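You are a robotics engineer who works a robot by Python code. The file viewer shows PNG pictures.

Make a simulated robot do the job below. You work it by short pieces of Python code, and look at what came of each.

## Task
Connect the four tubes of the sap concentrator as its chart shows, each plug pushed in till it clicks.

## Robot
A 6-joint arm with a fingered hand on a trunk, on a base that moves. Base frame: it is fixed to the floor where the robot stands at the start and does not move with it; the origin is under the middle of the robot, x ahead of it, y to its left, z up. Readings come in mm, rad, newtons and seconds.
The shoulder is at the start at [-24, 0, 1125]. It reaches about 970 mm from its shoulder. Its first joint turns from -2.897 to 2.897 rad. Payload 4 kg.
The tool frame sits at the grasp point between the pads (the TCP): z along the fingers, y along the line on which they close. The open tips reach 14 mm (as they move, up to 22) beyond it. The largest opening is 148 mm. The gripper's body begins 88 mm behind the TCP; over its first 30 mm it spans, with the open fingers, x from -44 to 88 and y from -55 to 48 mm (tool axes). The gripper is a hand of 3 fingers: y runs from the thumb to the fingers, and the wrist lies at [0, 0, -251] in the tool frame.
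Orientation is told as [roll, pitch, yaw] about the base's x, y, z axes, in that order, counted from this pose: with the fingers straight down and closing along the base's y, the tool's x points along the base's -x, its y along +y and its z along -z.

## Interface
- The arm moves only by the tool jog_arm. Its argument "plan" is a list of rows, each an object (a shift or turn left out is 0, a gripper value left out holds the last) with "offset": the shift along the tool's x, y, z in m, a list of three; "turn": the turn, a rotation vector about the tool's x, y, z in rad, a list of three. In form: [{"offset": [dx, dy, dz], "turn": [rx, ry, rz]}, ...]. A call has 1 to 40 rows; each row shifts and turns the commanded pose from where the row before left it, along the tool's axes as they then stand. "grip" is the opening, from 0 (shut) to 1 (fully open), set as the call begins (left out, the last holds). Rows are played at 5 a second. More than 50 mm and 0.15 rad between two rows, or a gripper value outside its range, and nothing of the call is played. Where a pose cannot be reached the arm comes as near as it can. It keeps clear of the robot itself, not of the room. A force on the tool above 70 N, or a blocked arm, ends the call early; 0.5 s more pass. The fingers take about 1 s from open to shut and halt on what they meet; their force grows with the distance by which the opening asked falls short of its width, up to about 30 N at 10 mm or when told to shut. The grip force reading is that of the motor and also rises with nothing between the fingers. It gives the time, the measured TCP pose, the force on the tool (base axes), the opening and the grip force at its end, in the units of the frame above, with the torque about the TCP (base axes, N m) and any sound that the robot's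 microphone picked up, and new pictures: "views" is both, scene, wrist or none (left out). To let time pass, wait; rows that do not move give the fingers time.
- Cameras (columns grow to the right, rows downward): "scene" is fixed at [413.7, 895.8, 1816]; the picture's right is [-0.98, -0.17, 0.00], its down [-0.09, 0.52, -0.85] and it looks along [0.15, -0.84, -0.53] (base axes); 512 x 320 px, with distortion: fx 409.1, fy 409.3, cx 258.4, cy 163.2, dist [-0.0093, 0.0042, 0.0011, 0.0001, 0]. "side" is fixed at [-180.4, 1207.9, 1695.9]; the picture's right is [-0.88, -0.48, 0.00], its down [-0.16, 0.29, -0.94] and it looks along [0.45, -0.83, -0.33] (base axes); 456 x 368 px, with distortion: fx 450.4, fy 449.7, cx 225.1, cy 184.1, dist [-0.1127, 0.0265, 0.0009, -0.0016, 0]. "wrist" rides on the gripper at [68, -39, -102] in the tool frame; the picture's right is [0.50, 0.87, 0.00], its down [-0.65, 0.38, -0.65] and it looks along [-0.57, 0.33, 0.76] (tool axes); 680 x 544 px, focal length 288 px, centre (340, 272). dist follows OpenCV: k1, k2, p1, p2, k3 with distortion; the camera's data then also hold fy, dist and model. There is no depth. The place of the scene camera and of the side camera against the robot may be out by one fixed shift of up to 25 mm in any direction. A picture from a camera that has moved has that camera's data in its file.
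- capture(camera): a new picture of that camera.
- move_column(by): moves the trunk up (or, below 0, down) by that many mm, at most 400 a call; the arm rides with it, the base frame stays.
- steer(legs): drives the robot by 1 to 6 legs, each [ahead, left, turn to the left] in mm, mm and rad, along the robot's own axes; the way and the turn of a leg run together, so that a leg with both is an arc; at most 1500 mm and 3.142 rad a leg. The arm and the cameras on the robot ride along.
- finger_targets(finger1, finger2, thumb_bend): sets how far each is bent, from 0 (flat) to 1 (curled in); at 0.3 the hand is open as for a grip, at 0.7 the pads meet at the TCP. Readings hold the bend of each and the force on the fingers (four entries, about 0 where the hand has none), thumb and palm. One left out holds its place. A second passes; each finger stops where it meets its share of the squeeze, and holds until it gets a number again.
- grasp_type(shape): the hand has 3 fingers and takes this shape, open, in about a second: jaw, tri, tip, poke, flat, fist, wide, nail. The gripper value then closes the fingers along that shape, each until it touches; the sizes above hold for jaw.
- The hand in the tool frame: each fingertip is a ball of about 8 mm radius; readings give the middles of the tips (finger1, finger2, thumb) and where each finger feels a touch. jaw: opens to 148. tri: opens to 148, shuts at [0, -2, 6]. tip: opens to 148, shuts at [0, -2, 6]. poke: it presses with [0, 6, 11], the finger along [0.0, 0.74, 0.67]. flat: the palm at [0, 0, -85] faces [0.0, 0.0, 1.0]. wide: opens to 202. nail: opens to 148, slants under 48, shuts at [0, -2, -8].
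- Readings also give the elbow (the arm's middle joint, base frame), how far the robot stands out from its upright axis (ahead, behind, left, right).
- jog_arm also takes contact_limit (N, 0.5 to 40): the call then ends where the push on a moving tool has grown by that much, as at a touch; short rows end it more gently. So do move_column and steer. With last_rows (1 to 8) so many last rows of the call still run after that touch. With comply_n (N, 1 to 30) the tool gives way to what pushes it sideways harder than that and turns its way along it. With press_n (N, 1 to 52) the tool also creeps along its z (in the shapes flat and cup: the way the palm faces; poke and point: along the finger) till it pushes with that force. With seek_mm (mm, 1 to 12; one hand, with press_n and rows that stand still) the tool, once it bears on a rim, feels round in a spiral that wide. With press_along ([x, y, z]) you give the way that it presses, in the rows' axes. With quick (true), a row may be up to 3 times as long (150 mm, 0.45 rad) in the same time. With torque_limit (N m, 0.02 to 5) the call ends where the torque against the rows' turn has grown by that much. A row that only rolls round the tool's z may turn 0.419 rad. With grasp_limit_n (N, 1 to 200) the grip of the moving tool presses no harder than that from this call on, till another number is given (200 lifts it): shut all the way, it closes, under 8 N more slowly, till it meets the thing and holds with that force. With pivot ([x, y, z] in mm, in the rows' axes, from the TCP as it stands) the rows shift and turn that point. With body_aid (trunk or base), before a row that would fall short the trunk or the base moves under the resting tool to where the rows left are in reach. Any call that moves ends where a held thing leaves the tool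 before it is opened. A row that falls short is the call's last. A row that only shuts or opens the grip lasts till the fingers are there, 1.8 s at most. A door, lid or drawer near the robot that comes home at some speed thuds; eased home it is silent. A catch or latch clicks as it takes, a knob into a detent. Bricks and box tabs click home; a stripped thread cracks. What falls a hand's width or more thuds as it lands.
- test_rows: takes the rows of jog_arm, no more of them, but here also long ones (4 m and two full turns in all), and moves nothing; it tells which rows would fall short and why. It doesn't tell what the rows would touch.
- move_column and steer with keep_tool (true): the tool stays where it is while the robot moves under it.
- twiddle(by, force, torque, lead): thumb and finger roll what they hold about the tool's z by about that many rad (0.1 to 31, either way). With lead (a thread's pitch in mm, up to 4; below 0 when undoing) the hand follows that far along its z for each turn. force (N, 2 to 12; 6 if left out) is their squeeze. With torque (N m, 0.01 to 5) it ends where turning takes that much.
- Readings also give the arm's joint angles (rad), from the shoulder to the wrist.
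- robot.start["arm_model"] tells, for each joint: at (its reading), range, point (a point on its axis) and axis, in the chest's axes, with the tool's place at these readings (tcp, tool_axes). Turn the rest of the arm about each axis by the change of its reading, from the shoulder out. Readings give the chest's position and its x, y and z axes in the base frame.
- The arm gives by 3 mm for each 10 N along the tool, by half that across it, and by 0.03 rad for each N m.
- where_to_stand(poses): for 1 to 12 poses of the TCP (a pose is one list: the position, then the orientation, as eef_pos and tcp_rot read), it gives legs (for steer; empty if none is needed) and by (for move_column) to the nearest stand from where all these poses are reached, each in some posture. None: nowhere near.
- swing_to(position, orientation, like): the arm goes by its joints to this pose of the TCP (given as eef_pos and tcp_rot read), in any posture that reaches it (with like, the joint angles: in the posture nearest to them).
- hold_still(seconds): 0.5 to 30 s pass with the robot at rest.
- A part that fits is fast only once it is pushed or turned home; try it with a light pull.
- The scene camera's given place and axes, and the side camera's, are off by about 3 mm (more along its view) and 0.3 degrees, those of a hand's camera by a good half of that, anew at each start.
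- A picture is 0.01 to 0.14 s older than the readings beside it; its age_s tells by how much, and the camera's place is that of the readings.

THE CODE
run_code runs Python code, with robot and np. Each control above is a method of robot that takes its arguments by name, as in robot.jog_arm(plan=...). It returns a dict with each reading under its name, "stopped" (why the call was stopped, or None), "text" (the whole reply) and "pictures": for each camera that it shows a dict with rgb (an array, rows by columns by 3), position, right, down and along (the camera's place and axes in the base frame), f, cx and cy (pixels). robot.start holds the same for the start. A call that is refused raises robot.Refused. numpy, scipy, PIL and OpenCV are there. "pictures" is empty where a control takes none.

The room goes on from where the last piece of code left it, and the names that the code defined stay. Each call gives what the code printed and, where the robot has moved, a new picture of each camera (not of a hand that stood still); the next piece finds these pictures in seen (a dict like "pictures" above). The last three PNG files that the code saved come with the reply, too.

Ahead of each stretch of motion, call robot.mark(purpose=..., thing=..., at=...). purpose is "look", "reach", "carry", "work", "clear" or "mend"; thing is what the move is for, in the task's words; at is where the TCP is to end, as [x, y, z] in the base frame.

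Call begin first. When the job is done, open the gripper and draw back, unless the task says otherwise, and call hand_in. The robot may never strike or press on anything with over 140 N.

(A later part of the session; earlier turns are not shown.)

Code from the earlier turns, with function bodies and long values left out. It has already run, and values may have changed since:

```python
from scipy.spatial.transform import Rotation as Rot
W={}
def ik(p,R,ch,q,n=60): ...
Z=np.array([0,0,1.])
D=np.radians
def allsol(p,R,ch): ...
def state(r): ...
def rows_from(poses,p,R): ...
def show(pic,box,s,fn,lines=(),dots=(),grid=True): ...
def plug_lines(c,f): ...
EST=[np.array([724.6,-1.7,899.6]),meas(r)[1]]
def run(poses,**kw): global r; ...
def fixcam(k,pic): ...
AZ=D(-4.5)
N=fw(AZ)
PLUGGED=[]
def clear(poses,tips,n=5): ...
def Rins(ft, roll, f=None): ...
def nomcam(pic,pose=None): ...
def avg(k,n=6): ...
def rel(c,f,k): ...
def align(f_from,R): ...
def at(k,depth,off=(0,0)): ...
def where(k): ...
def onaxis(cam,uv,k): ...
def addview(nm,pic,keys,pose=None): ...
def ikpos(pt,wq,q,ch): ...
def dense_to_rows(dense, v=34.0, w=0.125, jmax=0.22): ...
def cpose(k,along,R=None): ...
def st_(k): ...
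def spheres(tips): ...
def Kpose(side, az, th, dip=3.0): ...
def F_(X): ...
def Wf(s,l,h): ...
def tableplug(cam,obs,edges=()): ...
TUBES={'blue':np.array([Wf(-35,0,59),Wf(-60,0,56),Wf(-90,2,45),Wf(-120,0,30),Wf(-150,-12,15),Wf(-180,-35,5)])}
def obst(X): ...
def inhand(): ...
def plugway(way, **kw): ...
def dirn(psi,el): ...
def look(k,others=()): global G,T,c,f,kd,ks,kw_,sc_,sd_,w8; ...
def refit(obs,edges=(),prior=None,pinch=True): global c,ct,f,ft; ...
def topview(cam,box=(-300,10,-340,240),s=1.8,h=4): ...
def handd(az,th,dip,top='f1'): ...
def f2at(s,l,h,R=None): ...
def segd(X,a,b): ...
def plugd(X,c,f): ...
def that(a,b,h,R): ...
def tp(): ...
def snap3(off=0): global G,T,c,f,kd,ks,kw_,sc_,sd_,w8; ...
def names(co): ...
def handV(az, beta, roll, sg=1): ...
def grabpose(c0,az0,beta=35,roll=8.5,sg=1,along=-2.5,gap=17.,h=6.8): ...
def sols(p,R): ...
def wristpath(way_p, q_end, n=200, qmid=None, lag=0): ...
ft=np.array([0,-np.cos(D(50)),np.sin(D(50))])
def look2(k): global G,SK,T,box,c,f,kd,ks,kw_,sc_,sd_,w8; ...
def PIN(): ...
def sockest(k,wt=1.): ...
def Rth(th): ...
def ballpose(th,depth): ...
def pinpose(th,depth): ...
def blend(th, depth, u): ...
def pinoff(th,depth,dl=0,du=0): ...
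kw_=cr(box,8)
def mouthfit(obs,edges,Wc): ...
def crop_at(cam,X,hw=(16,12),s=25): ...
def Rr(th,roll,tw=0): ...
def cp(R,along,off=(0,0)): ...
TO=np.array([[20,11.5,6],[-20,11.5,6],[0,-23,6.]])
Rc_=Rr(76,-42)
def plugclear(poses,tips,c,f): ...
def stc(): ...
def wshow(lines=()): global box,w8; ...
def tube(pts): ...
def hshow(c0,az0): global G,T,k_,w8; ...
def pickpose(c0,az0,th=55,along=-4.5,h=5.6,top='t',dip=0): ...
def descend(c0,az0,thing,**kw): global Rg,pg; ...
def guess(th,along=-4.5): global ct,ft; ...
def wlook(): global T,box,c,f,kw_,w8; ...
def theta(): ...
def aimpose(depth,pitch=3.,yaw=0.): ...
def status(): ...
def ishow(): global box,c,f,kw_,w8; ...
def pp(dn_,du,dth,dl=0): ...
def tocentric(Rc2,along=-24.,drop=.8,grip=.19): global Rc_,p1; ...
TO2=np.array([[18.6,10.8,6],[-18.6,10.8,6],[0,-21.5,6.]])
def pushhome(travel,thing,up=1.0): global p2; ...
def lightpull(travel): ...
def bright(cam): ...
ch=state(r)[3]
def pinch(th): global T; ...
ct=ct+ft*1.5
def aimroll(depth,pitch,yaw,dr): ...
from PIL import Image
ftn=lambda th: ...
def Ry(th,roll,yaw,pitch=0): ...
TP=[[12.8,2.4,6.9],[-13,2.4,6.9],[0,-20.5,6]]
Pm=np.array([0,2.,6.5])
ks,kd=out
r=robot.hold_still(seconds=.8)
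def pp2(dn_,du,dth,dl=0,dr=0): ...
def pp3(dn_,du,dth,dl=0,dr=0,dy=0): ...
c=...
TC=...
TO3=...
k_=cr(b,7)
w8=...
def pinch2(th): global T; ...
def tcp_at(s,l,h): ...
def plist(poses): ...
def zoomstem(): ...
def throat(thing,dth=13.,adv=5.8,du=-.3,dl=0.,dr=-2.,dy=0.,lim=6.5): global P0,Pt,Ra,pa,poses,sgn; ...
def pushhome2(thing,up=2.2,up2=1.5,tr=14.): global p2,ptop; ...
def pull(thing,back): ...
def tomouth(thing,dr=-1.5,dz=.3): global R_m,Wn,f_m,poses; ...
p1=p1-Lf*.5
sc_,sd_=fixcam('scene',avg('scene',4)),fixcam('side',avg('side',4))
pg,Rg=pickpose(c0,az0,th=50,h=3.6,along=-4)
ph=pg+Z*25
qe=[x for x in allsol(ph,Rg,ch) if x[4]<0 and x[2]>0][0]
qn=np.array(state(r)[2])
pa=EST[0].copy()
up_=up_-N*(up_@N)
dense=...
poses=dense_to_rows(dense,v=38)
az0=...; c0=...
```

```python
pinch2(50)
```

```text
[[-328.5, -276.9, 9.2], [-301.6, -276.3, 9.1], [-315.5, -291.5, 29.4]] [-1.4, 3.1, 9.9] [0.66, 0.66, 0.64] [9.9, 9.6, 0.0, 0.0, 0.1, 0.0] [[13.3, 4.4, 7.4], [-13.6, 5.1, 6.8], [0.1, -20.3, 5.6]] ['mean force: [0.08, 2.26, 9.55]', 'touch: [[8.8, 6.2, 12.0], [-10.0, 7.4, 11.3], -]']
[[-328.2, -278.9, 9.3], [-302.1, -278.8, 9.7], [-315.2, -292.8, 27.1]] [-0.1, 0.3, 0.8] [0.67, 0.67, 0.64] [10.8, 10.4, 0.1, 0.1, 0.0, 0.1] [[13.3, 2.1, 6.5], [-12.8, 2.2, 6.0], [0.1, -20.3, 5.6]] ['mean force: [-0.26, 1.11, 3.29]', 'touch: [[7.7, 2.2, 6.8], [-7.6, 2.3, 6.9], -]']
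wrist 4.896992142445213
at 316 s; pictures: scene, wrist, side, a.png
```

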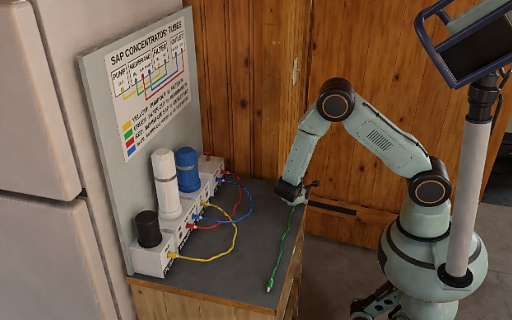

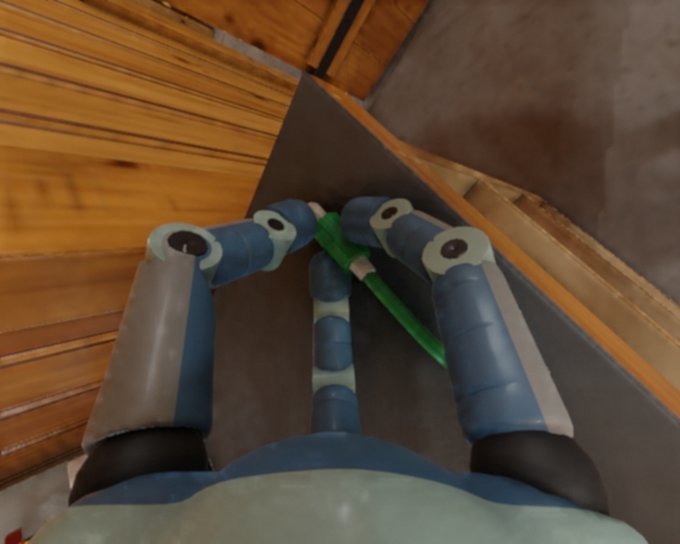

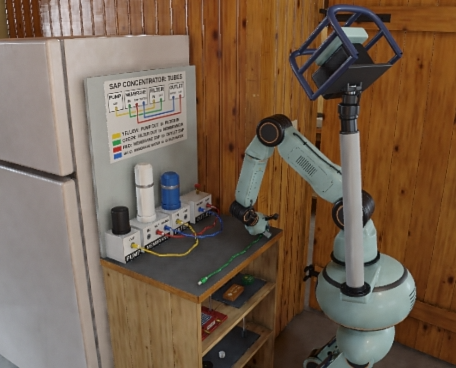

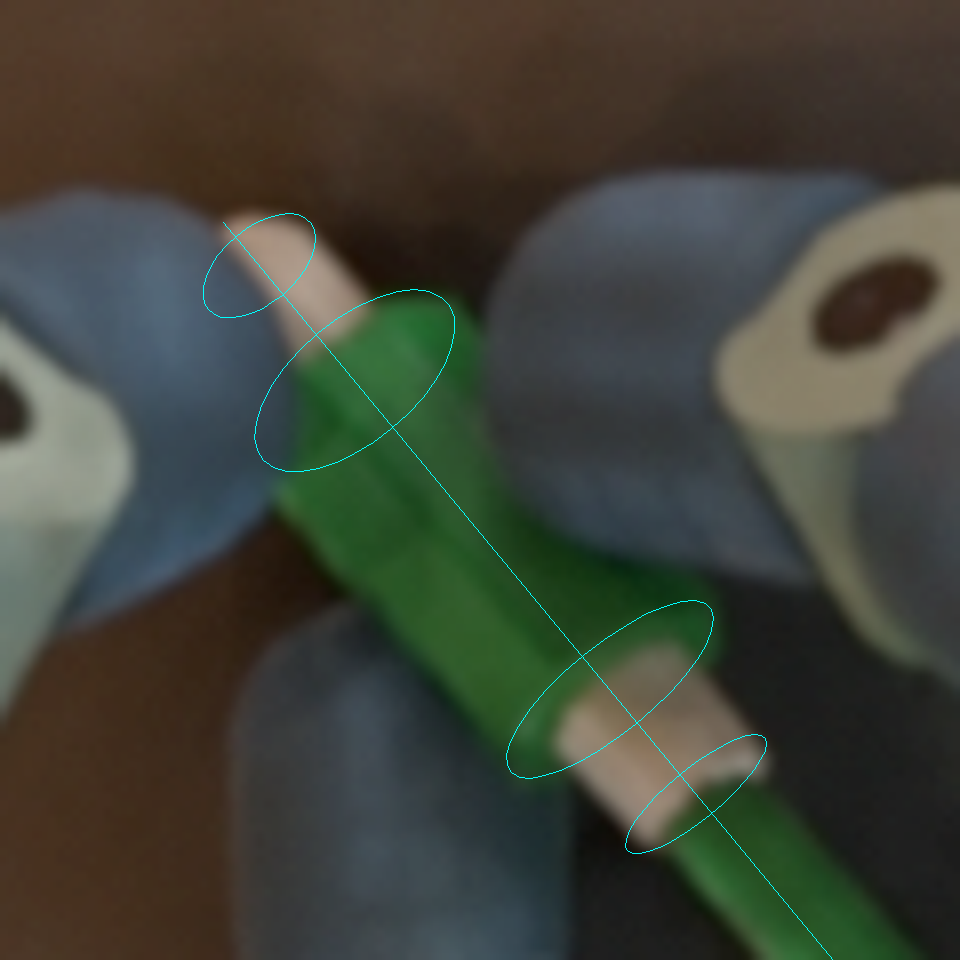

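```python
refit([(w8,kw_(266,260),'ball',.9),(w8,kw_(620,690),'rear',1.),(w8,kw_(706,803),'collar',1.)],
      edges=[(w8,kw_(273,500),7.7,.3),(w8,kw_(510,778),7.7,.3),(w8,kw_(722,600),7.7,.3),(w8,kw_(470,315),7.7,.3)],prior=(2,.06))
print(F_(c),theta());K='fout';Wn=W[K].copy()
for ro in(-14,-22,-30,-38,-45):
    o=[]
    for th_,yaw,al in((44,0,-28),(57,0,-24),(70,0,-24),(76,0,-24)):
        R_=Ry(th_,ro,yaw);p_=Wn+N*al-R_@(Pm if th_<65 else np.array([0,0,6.]))
        o.append((th_,[x.round(2)[3:] for x in allsol(p_,R_,ch) if x[2]>0 and x[4]<0],clear([(p_,R_)],TP if th_<65 else TO2,4)))
    print(ro);[print('  ',x) for x in o]
```

```text
plug [ 504.7  -402.1   868.83] az -95.2 el 3.1 sd [0.53 0.57 0.87] [1.01 1.46] res [-1.14  0.95 -0.36  0.43  0.16 -0.31  1.38 -0.55 -0.01 -0.25  0.76 -0.16 -0.    0.01 -0.07  0.16  0.04  0.05 -0.33]
tool [ 0.32 -0.62  9.9 ] [ 0.   -0.68  0.73] along [-4.16 -4.23] off-chord -0.0
[-315.03 -283.22    9.23] 46.87715781233566
-14
   (44, [array([ 0.86, -0.25,  2.15])], [('box', (3.4, 'thtip')), ('tube yel', (4.9, 'f2pip')), ('plug fin', (7.2, 'f2mid')), ('blue', (17.3, 'thdip'))])
   (57, [array([ 0.25, -0.56,  2.73])], [('tube yel', (2.2, 'f2pip')), ('box', (3.4, 'thtip')), ('plug fin', (7.7, 'f2mid')), ('blue', (17.6, 'thtip'))])
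   (70, [array([ 0.08, -0.92,  2.87])], [('box', (7.9, 'thtip')), ('tube yel', (8.7, 'f2pip')), ('plug fin', (14.9, 'f2mid')), ('tube red', (15.0, 'f2prox'))])
   (76, [array([ 0.03, -1.07,  2.9 ])], [('tube red', (9.4, 'f2prox')), ('box', (10.1, 'thtip')), ('tube yel', (12.8, 'f2pip')), ('plug fin', (17.1, 'f2mid'))])
-22
   (44, [array([ 1.07, -0.37,  1.89])], [('tube yel', (0.8, 'f2pip')), ('box', (3.4, 'thtip')), ('plug fin', (7.0, 'f2mid')), ('blue', (16.0, 'thdip'))])
   (57, [array([ 0.43, -0.61,  2.49])], [('tube yel', (3.2, 'f2pip')), ('box', (3.4, 'thtip')), ('plug fin', (9.6, 'f2mid')), ('blue', (16.7, 'thtip'))])
   (70, [array([ 0.16, -0.94,  2.69])], [('box', (7.9, 'thtip')), ('tube red', (10.6, 'f2prox')), ('tube yel', (14.3, 'f2prox')), ('plug fin', (19.7, 'f2mid'))])
   (76, [array([ 0.08, -1.09,  2.74])], [('tube red', (5.8, 'f2prox')), ('box', (10.1, 'thtip')), ('table', (16.6, 'f2pip')), ('tube yel', (18.2, 'f2prox'))])
-30
   (44, [array([ 1.16, -0.5 ,  1.74])], [('tube yel', (-0.3, 'f2pip')), ('box', (3.4, 'thtip')), ('plug fin', (8.4, 'f2mid')), ('blue', (15.1, 'thdip'))])
   (57, [array([ 0.56, -0.68,  2.28])], [('box', (3.4, 'thtip')), ('tube yel', (6.8, 'f2pip')), ('plug fin', (12.6, 'f2mid')), ('blue', (15.9, 'thtip'))])
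   (70, [array([ 0.24, -0.97,  2.52])], [('tube red', (6.8, 'f2prox')), ('box', (7.9, 'thtip')), ('table', (16.3, 'f2pip')), ('tube yel', (17.3, 'f2prox'))])
   (76, [array([ 0.13, -1.11,  2.58])], [('tube red', (2.9, 'f2prox')), ('box', (10.1, 'thtip')), ('table', (11.7, 'f2pip')), ('blue', (22.1, 'thtip'))])
-38
   (44, [array([ 1.2 , -0.63,  1.63])], [('tube yel', (2.2, 'f2pip')), ('box', (3.4, 'thtip')), ('plug fin', (11.1, 'f2mid')), ('blue', (14.5, 'thdip'))])
   (57, [array([ 0.66, -0.77,  2.1 ])], [('box', (3.4, 'thtip')), ('tube yel', (7.6, 'f2prox')), ('blue', (15.3, 'thtip')), ('plug fin', (16.3, 'f2mid'))])
   (70, [array([ 0.3 , -1.02,  2.36])], [('tube red', (3.6, 'f2prox')), ('box', (7.9, 'thtip')), ('table', (11.7, 'f2pip')), ('blue', (19.5, 'thtip'))])
   (76, [array([ 0.18, -1.14,  2.43])], [('tube red', (0.3, 'f2root')), ('table', (7.6, 'f2pip')), ('box', (10.1, 'thtip')), ('blue', (21.5, 'thtip'))])
-45
   (44, [array([ 1.21, -0.75,  1.56])], [('tube yel', (0.5, 'f2prox')), ('box', (3.4, 'thtip')), ('blue', (14.2, 'thdip')), ('plug fin', (14.2, 'f2mid'))])
   (57, [array([ 0.73, -0.85,  1.97])], [('box', (3.4, 'thtip')), ('tube yel', (8.6, 'f2prox')), ('tube red', (14.1, 'f2prox')), ('blue', (14.8, 'thtip'))])
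   (70, [array([ 0.35, -1.06,  2.23])], [('tube red', (1.5, 'f2prox')), ('box', (7.9, 'thtip')), ('table', (8.3, 'f2pip')), ('blue', (19.0, 'thtip'))])
   (76, [array([ 0.22, -1.16,  2.3 ])], [('tube red', (-2.1, 'f2root')), ('table', (4.6, 'f2pip')), ('box', (10.1, 'thtip')), ('blue', (21.0, 'thtip'))])
at 316 s; pictures: none, as the robot has not moved
```

```python
Rg_=Rins(ft,D(-9),dirn(-3,0));pe=Wn-N*4.2-dirn(-3,0)*9-Rg_@(ct+23.8*ft)+Z*.5
qe=[x for x in allsol(pe,Rg_,ch) if x[4]<0 and x[2]>0][0];print(qe.round(2))
pa=EST[0]
dense=wristpath(([pa,Wf(-302,-273,36),Wf(-235,-255,66),Wf(-160,-207,80),Wf(-92,-155,76),pe],[0,.11,.36,.6,.81,1]),qe[3:])
poses=dense_to_rows(dense,v=26,w=.1);print(len(poses),np.linalg.norm(poses[-1][0]-pe),Rot.from_matrix(poses[-1][1].T@Rg_).magnitude())
plist(poses)
```

```text
[ 0.06  0.64  1.81  0.54 -0.3   2.56]
18 0.0016850863064615767 0.002081899288355988
[-313. -283.   14.] yaw -89 pitch 3 roll -0 [('table', (4.9, 'f1tip')), ('tube blue', (108.1, 'f2prox'))]
[-308. -282.   23.] yaw -85 pitch 2 roll -0 [('table', (14.0, 'f1tip')), ('tube blue', (106.3, 'f2pip'))]
[-297. -280.   33.] yaw -79 pitch 1 roll 0 [('table', (24.4, 'f1tip')), ('tube blue', (101.1, 'f2pip'))]
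[-281. -276.   42.] yaw -74 pitch 1 roll 1 [('table', (33.4, 'f1tip')), ('tube blue', (92.3, 'f2pip'))]
[-262. -271.   50.] yaw -68 pitch 0 roll 1 [('table', (41.3, 'f1tip')), ('tube blue', (81.3, 'f2pip'))]
[-242. -265.   57.] yaw -63 pitch 0 roll 2 [('table', (47.8, 'f1tip')), ('tube blue', (70.6, 'f2pip'))]
[-222. -258.   62.] yaw -57 pitch 0 roll 2 [('table', (53.1, 'f1tip')), ('tube blue', (61.8, 'f2pip'))]
[-203. -247.   67.] yaw -52 pitch 0 roll 2 [('tube blue', (53.8, 'f2dip')), ('table', (58.0, 'f1tip'))]
[-183. -233.   71.] yaw -46 pitch 0 roll 1 [('tube blue', (42.5, 'f2tip')), ('table', (62.0, 'f1tip'))]
[-164. -219.   73.] yaw -41 pitch 1 roll 1 [('tube blue', (31.3, 'f2tip')), ('tube red', (62.3, 'f2tip'))]
[-145. -205.   74.] yaw -35 pitch 1 roll 0 [('tube blue', (28.9, 'f2tip')), ('tube red', (51.1, 'f2tip'))]
[-125. -189.   73.] yaw -30 pitch 1 roll -1 [('tube blue', (25.3, 'f1tip')), ('tube red', (43.6, 'f2tip'))]
[-106. -173.   72.] yaw -24 pitch 1 roll -2 [('tube blue', (32.9, 'f1dip')), ('tube red', (40.1, 'f2tip'))]
[ -87. -159.   70.] yaw -19 pitch 1 roll -3 [('tube red', (39.2, 'f2dip')), ('tube blue', (40.4, 'f1mid'))]
[ -69. -149.   68.] yaw -13 pitch 1 roll -5 [('tube yel', (30.6, 'f2pip')), ('tube red', (38.4, 'f2pip'))]
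[ -53. -140.   64.] yaw -8 pitch 1 roll -7 [('tube yel', (19.3, 'f2pip')), ('plug fin', (25.2, 'f2dip'))]
[ -42. -135.   61.] yaw -5 pitch 0 roll -8 [('tube yel', (12.1, 'f2pip')), ('plug fin', (16.5, 'f2dip'))]
[ -37. -133.   60.] yaw -3 pitch -0 roll -9 [('tube yel', (8.9, 'f2pip')), ('plug fin', (13.4, 'f2dip'))]
at 316 s; pictures: none, as the robot has not moved
```

```python
robot.mark(purpose='carry',thing='green tube plug',at=[float(x) for x in pe])
run(poses);tp();look2('fout')
```

```text
[[-42.4, -145.8, 61.5], [-41.5, -120.0, 57.5], [-26.9, -130.7, 76.0]] [0.3, 0.0, -1.1] [0.67, 0.68, 0.64] [10.1, 10.1, 0.1, 0.0, 0.0, 0.1] [[13.3, 2.1, 6.5], [-12.8, 2.2, 6.0], [0.1, -20.3, 5.6]] ['touch: [[7.8, 2.0, 6.8], [-7.4, 2.2, 7.1], -]']
wrist 4.1667495674740485
fout [0.   1.07 1.42] (33, array([-1.07, -1.42, 11.85]), np.float64(0.05))
scene 0.7975484212239583
side 0.8143691997203153
at 320 s; pictures: scene, wrist, side, a.png, b.png, c.png
```

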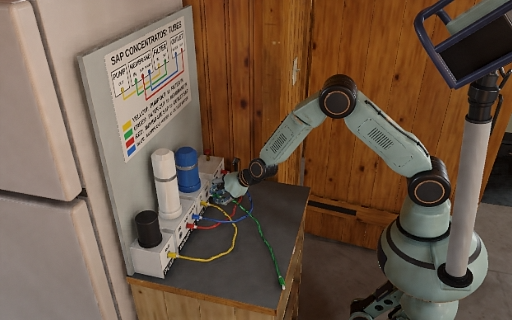

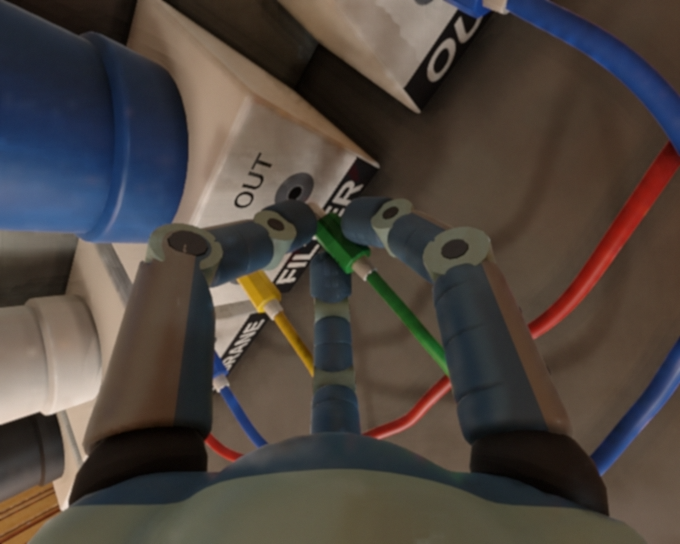

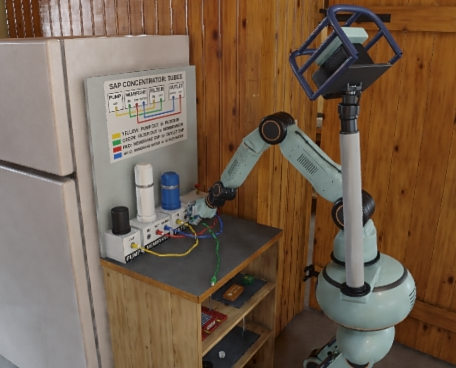

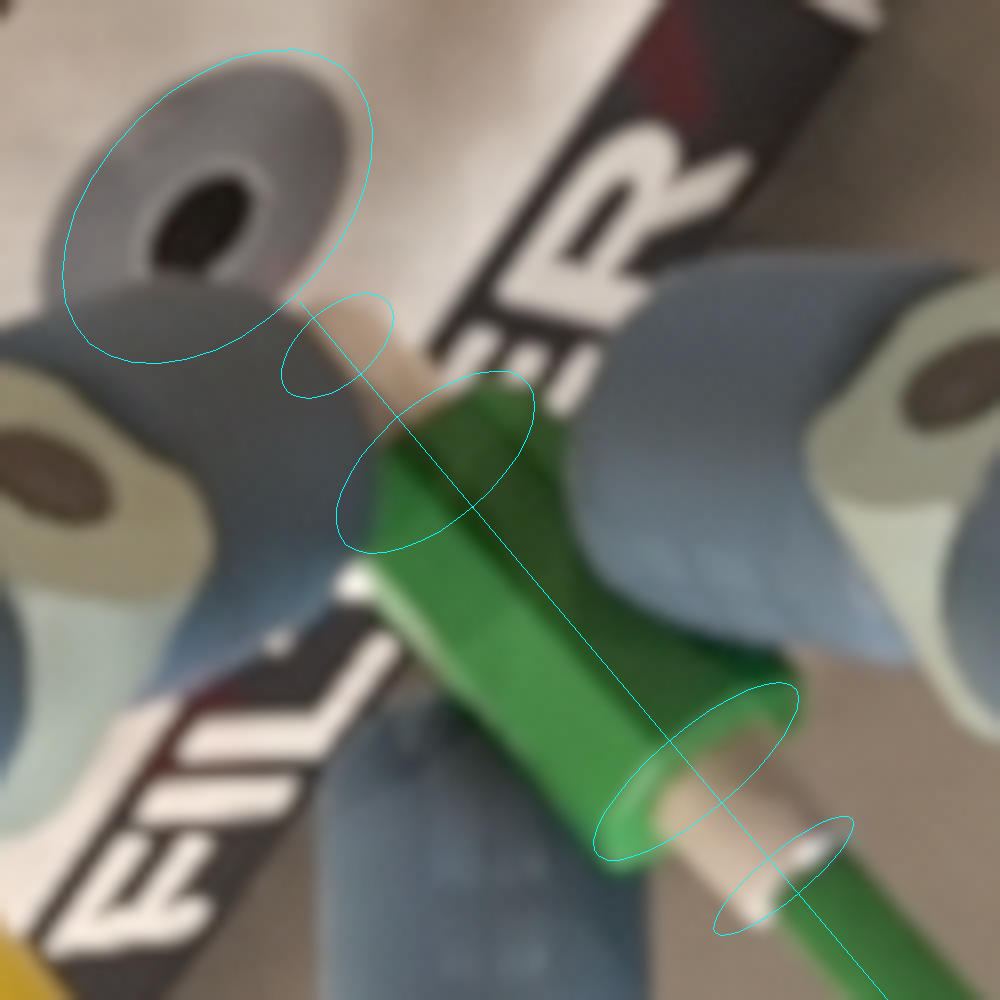

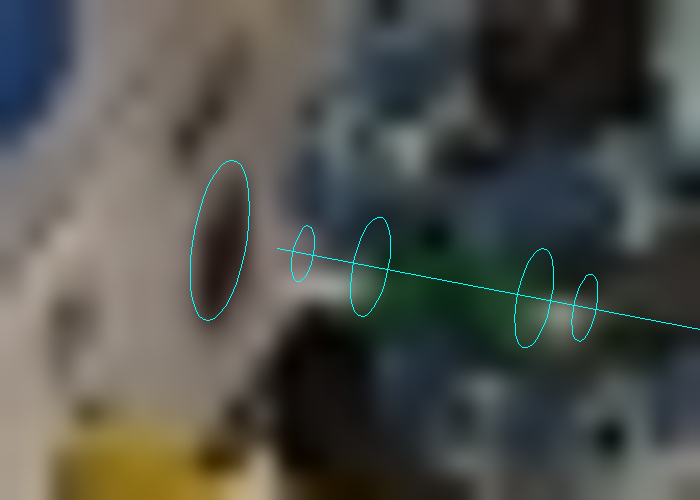

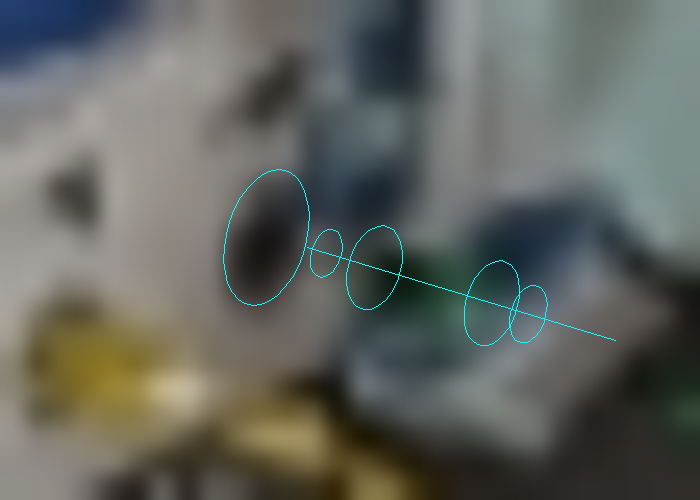

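```python
Image.fromarray(topview(sc_,(-420,-100,-150,250),2.4)).save('a.png');Image.fromarray(topview(sd_,(-420,-100,-150,250),2.4)).save('b.png');show(sc_,(245,240,305,310),14,'c.png')
```

```text
at 320 s; pictures: a.png, b.png, c.png
```

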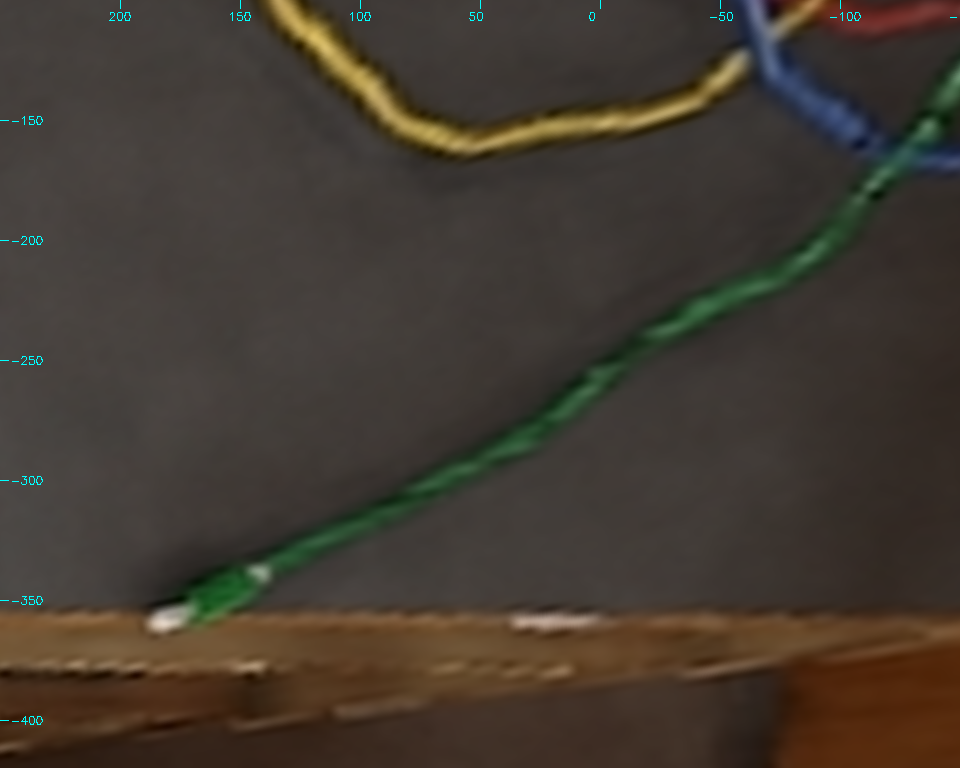

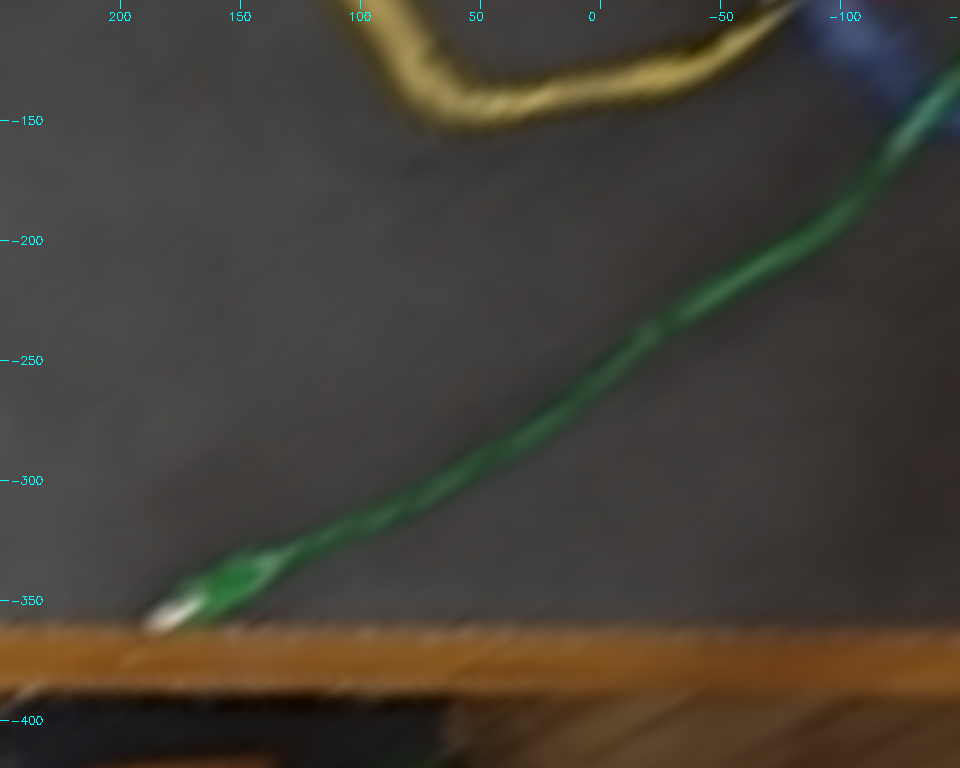

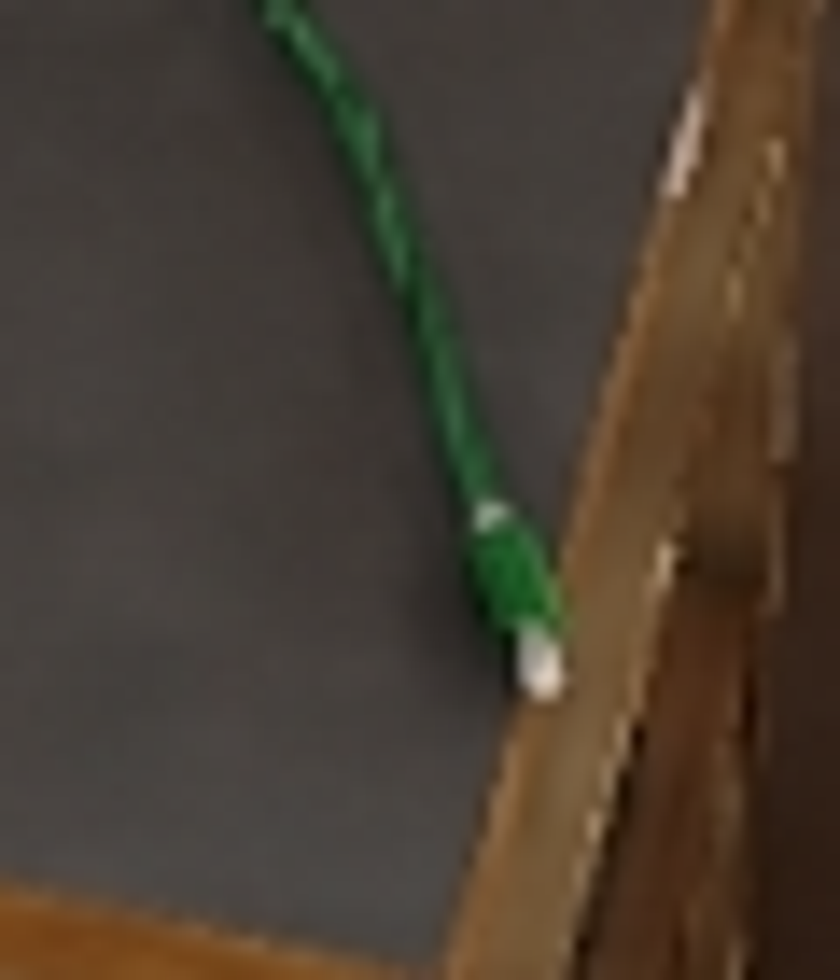

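```python
refit([(w8,kw_(338,340),'ball',.9),(w8,kw_(703,778),'rear',1.),(w8,kw_(790,880),'collar',1.),(sc_,ks(560,322),'cm',1.),(sc_,ks(305,280),'ball',1.)],
      edges=[(w8,kw_(368,598),7.7,.3),(w8,kw_(602,868),7.7,.3),(w8,kw_(803,685),7.7,.3),(w8,kw_(562,430),7.7,.3)],prior=(1.2,.05))
tomouth('green tube plug',dr=-1.)
Image.fromarray(topview(fixcam('scene',avg('scene',3)),(-420,-250,50,250),3.5)).save('c.png')
```

```text
plug [ 793.38 -273.83  919.  ] az -7.1 el 1.3 sd [0.42 0.3  0.74] [0.78 1.47] res [-1.15  1.51 -0.53 -0.29  0.11  0.21 -0.01 -0.64 -0.11 -1.11  1.02 -0.23  0.45 -1.14  0.14  0.15  0.07  0.01 -0.01  0.2  -0.03 -0.11 -0.48]
tool [ 0.08 -0.59  9.87] [ 0.   -0.7   0.71] along [-3.96 -3.99] off-chord 0.1
tip: depth -9.1 left 0.6 up 0.9 | yaw -2.6 pitch 1.3
45.47302884611633
[0.44 1.29 0.89]
ball [-9.52 -0.53 -0.08]
[('box', (1.9, 'thtip')), ('plug fin', (6.4, 'f2mid')), ('tube yel', (7.2, 'f2pip'))] [ 0.08  0.66  1.73  0.6  -0.21  2.43]
ball: depth 4.9 left 0.0 up -0.0 F [-1.78 -0.34 -0.2 ] [10.2, 10.0, 0.0, 0.1, 0.0, 0.1] [[13.3, 2.8, 7.0], [-11.5, 2.2, 6.9], [0.1, -20.3, 5.6]] ['touch: [[8.2, 2.7, 6.6], [-7.4, 3.2, 5.6], -]']
wrist 6.036383542387544
pinch [-27.4  -0.8  -0. ]
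wrist 3.027879000865052
scene 0.800640869140625
at 322 s; pictures: scene, wrist, side, a.png, b.png, c.png
```

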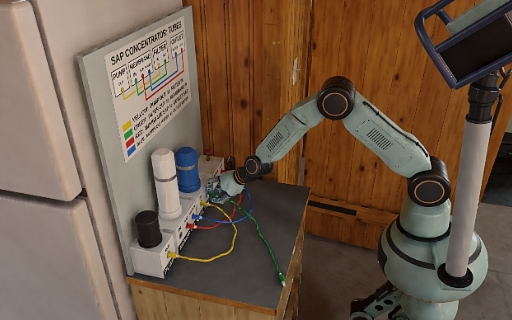

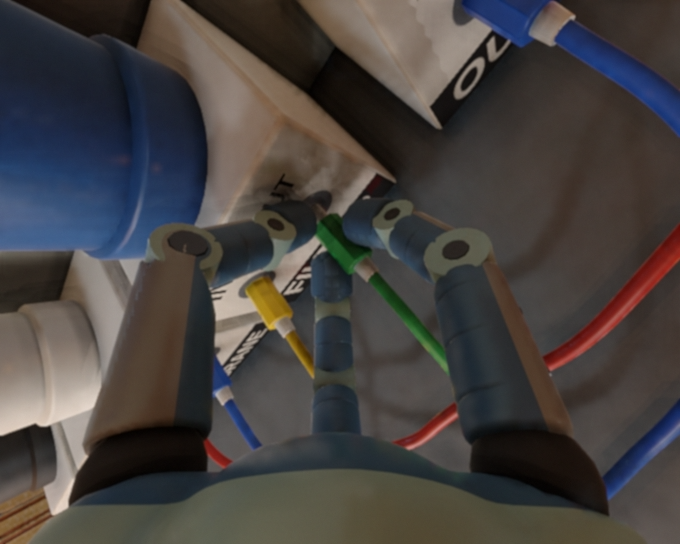

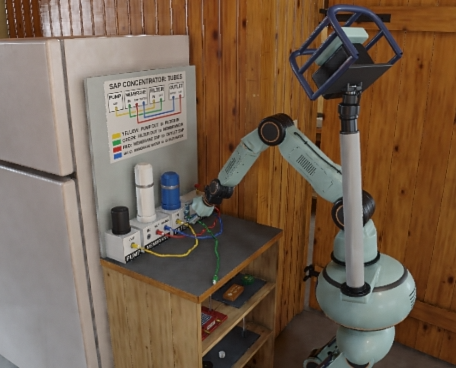

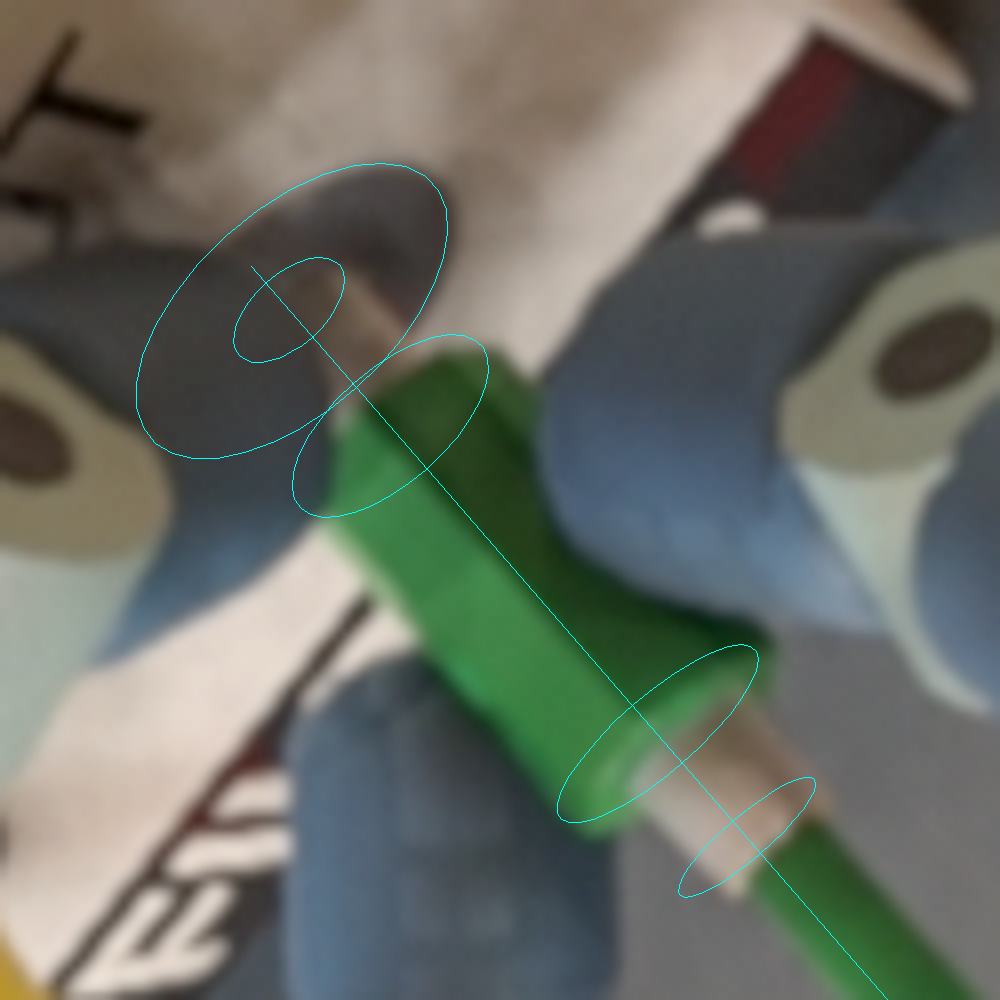

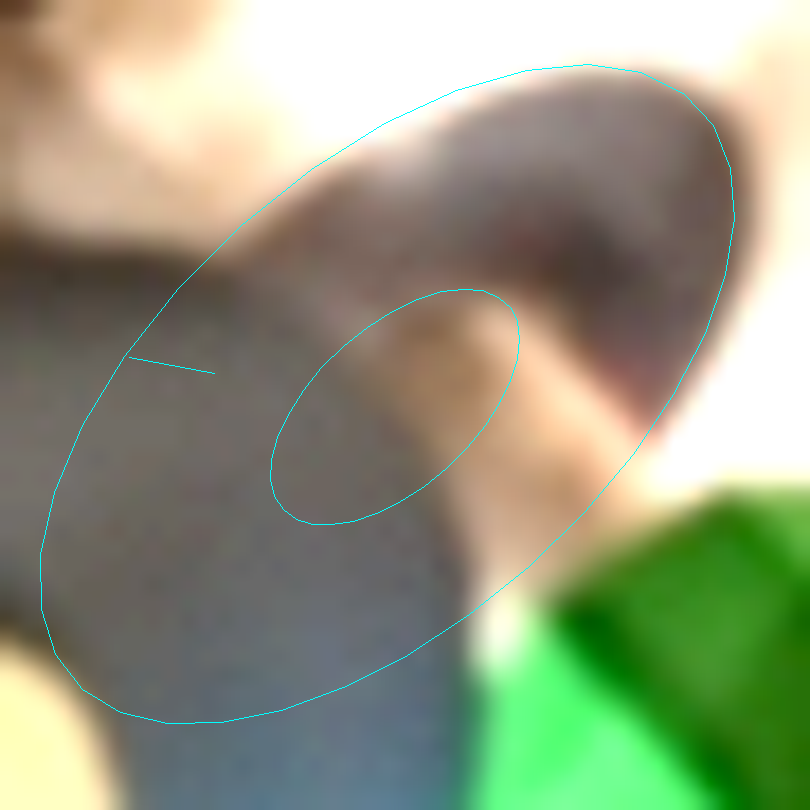

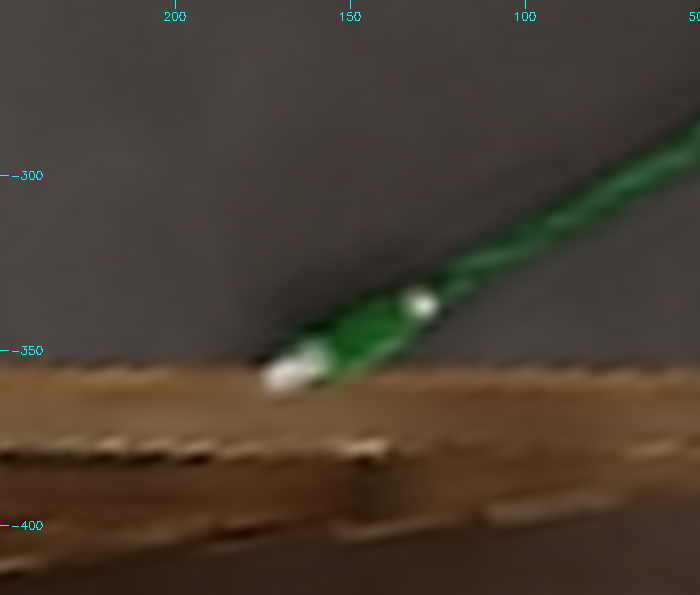

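```python
throat('green tube plug',dth=12.5,du=1.,dl=0,dr=-1.5,adv=5.6)
```

```text
[ 0.08  0.7   1.84  0.19 -0.55  2.81] [('box', (0.7, 'thtip')), ('tube yel', (1.9, 'f2pip')), ('plug fin', (5.6, 'f2mid'))]
tips at [-22.3   0.7   2.9] F [-5.51 -0.03 -1.  ] [10.7, 10.3, 0.0, 0.0, 0.0, 0.0] [[13.1, 4.7, 6.9], [-12.0, 4.5, 5.9], [0.1, -20.3, 5.6]] ['touch: [[8.3, 5.3, 6.9], [-7.6, 4.0, 6.0], -]']
wrist 2.555265102364475
pinch [-24.4  -0.7  -1. ]
at 323 s; pictures: scene, wrist, side, a.png
```

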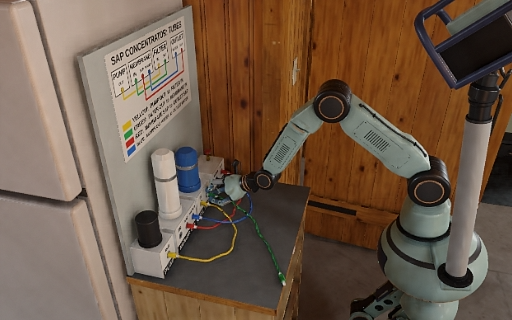

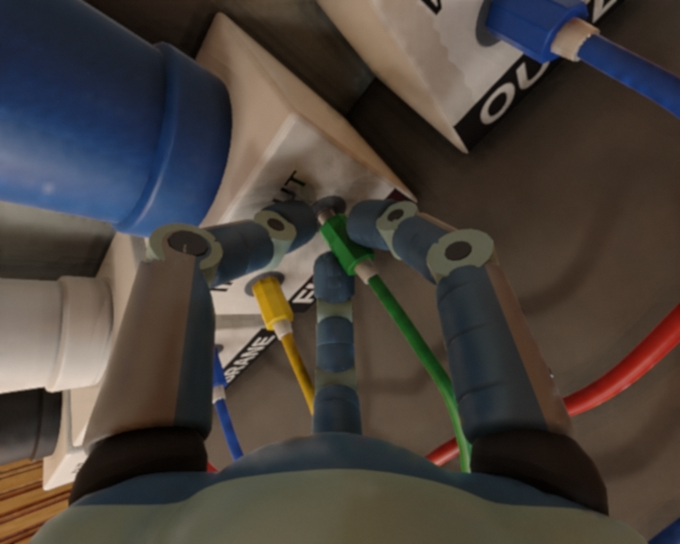

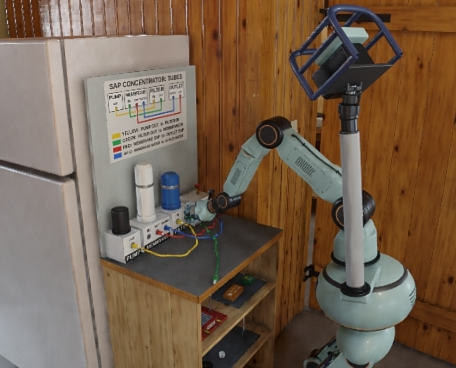

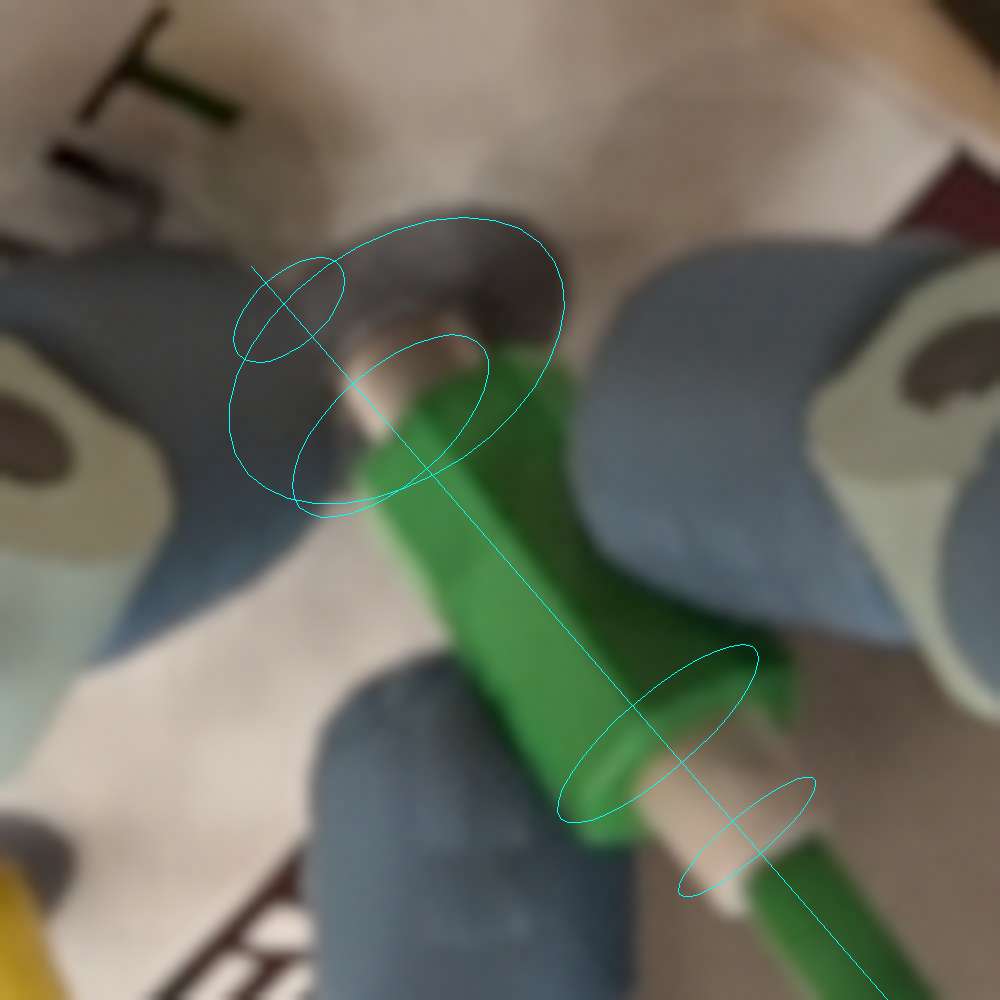

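```python
poses=tocentric(Rr(75,-17),along=-25,drop=.2);q_=np.array(state(r)[2])
for p_ in poses: q_=ik(p_[0],p_[1],ch,q_)[0]
print(q_.round(2),clear(poses,TO2,4),plugclear(poses,TO2,Wn-N*20.3,N),clear([(p1+N*8+Z*3,Rc_)],TC,4))
if abs(q_[5])<2.98:
    robot.mark(purpose='reach',thing='green tube plug',at=[float(x) for x in p1])
    run(poses,grip=.18);stc();wshow(plug_lines(Wn-N*20.3,N))
```

```text
[ 0.1   0.83  1.91  0.06 -1.05  2.83] [('tube yel', (0.3, 'f2pip')), ('box', (3.6, 'thtip')), ('plug fin', (7.4, 'f2mid')), ('tube red', (8.9, 'f2prox'))] [np.float64(4.2), np.float64(4.6), np.float64(5.1), np.float64(5.4), np.float64(5.2), np.float64(5.4)] [('box', (5.9, 'thtip')), ('tube yel', (11.3, 'f2pip')), ('plug fin', (13.8, 'f2mid')), ('tube red', (14.8, 'f2root'))]
tips at [-25.2  -0.6  -1. ] F [-0.2  -0.02 -0.1 ] [0.0, 0.1, 0.0, 0.0, 0.0, 0.0] [[19.0, 9.6, 6.4], [-18.9, 10.0, 6.5], [0.4, -22.4, 6.2]] []
wrist 2.1404862312572086
at 325 s; pictures: scene, wrist, side, a.png
```

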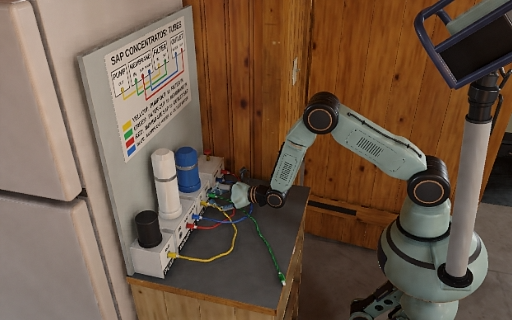

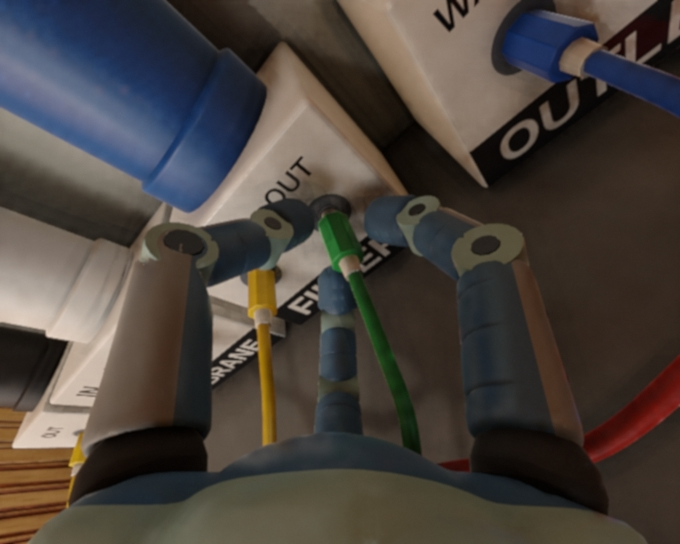

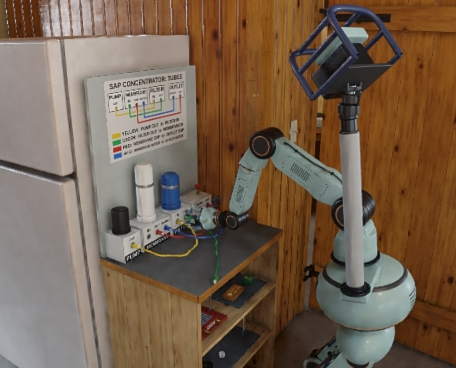

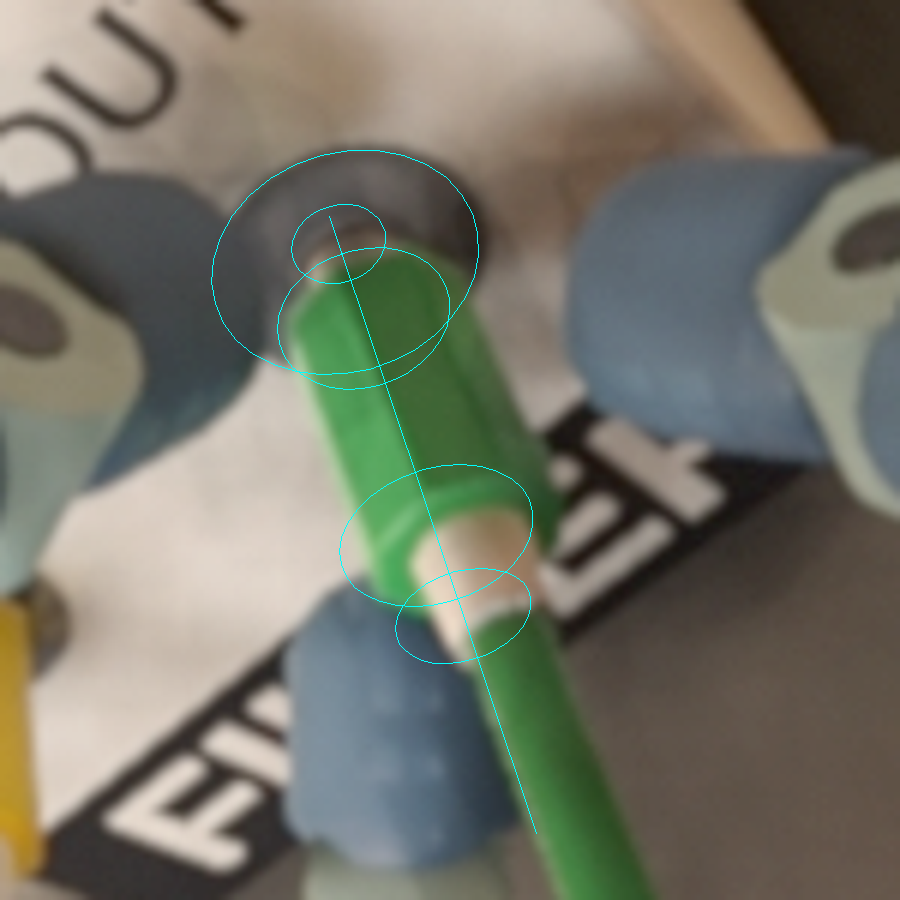

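```python
ok=pushhome2('green tube plug',up=2.2,up2=1.2,tr=15);print(ok);wshow(plug_lines(Wn-N*13,N))
```

```text
tips at [-24.5  -0.4   1.2] F [ 1.96  0.56 -3.1 ] [27.9, 27.8, 0.0, 0.1, 25.1, 0.0] [[10.5, 6.2, 6.1], [-11.5, 7.5, 5.9], [-0.4, -12.1, 5.3]] ['touch: [[6.3, 4.1, 4.7], [-7.4, 5.6, 4.7], [0.1, -7.2, 6.5]]']
tips at [-14.7   0.3   0.1] F [-13.05   0.18  -3.3 ] [32.2, 32.2, 0.1, 0.0, 26.1, 0.0] [[10.9, 7.3, 5.8], [-11.0, 6.6, 4.9], [-0.5, -11.1, 3.9]] ['touch: [[7.0, 4.9, 5.1], [-6.7, 5.7, 5.6], [0.0, -6.7, 4.5]]', 'heard: snap']
True
wrist 3.987342308246828
at 328 s; pictures: scene, wrist, side, a.png
```

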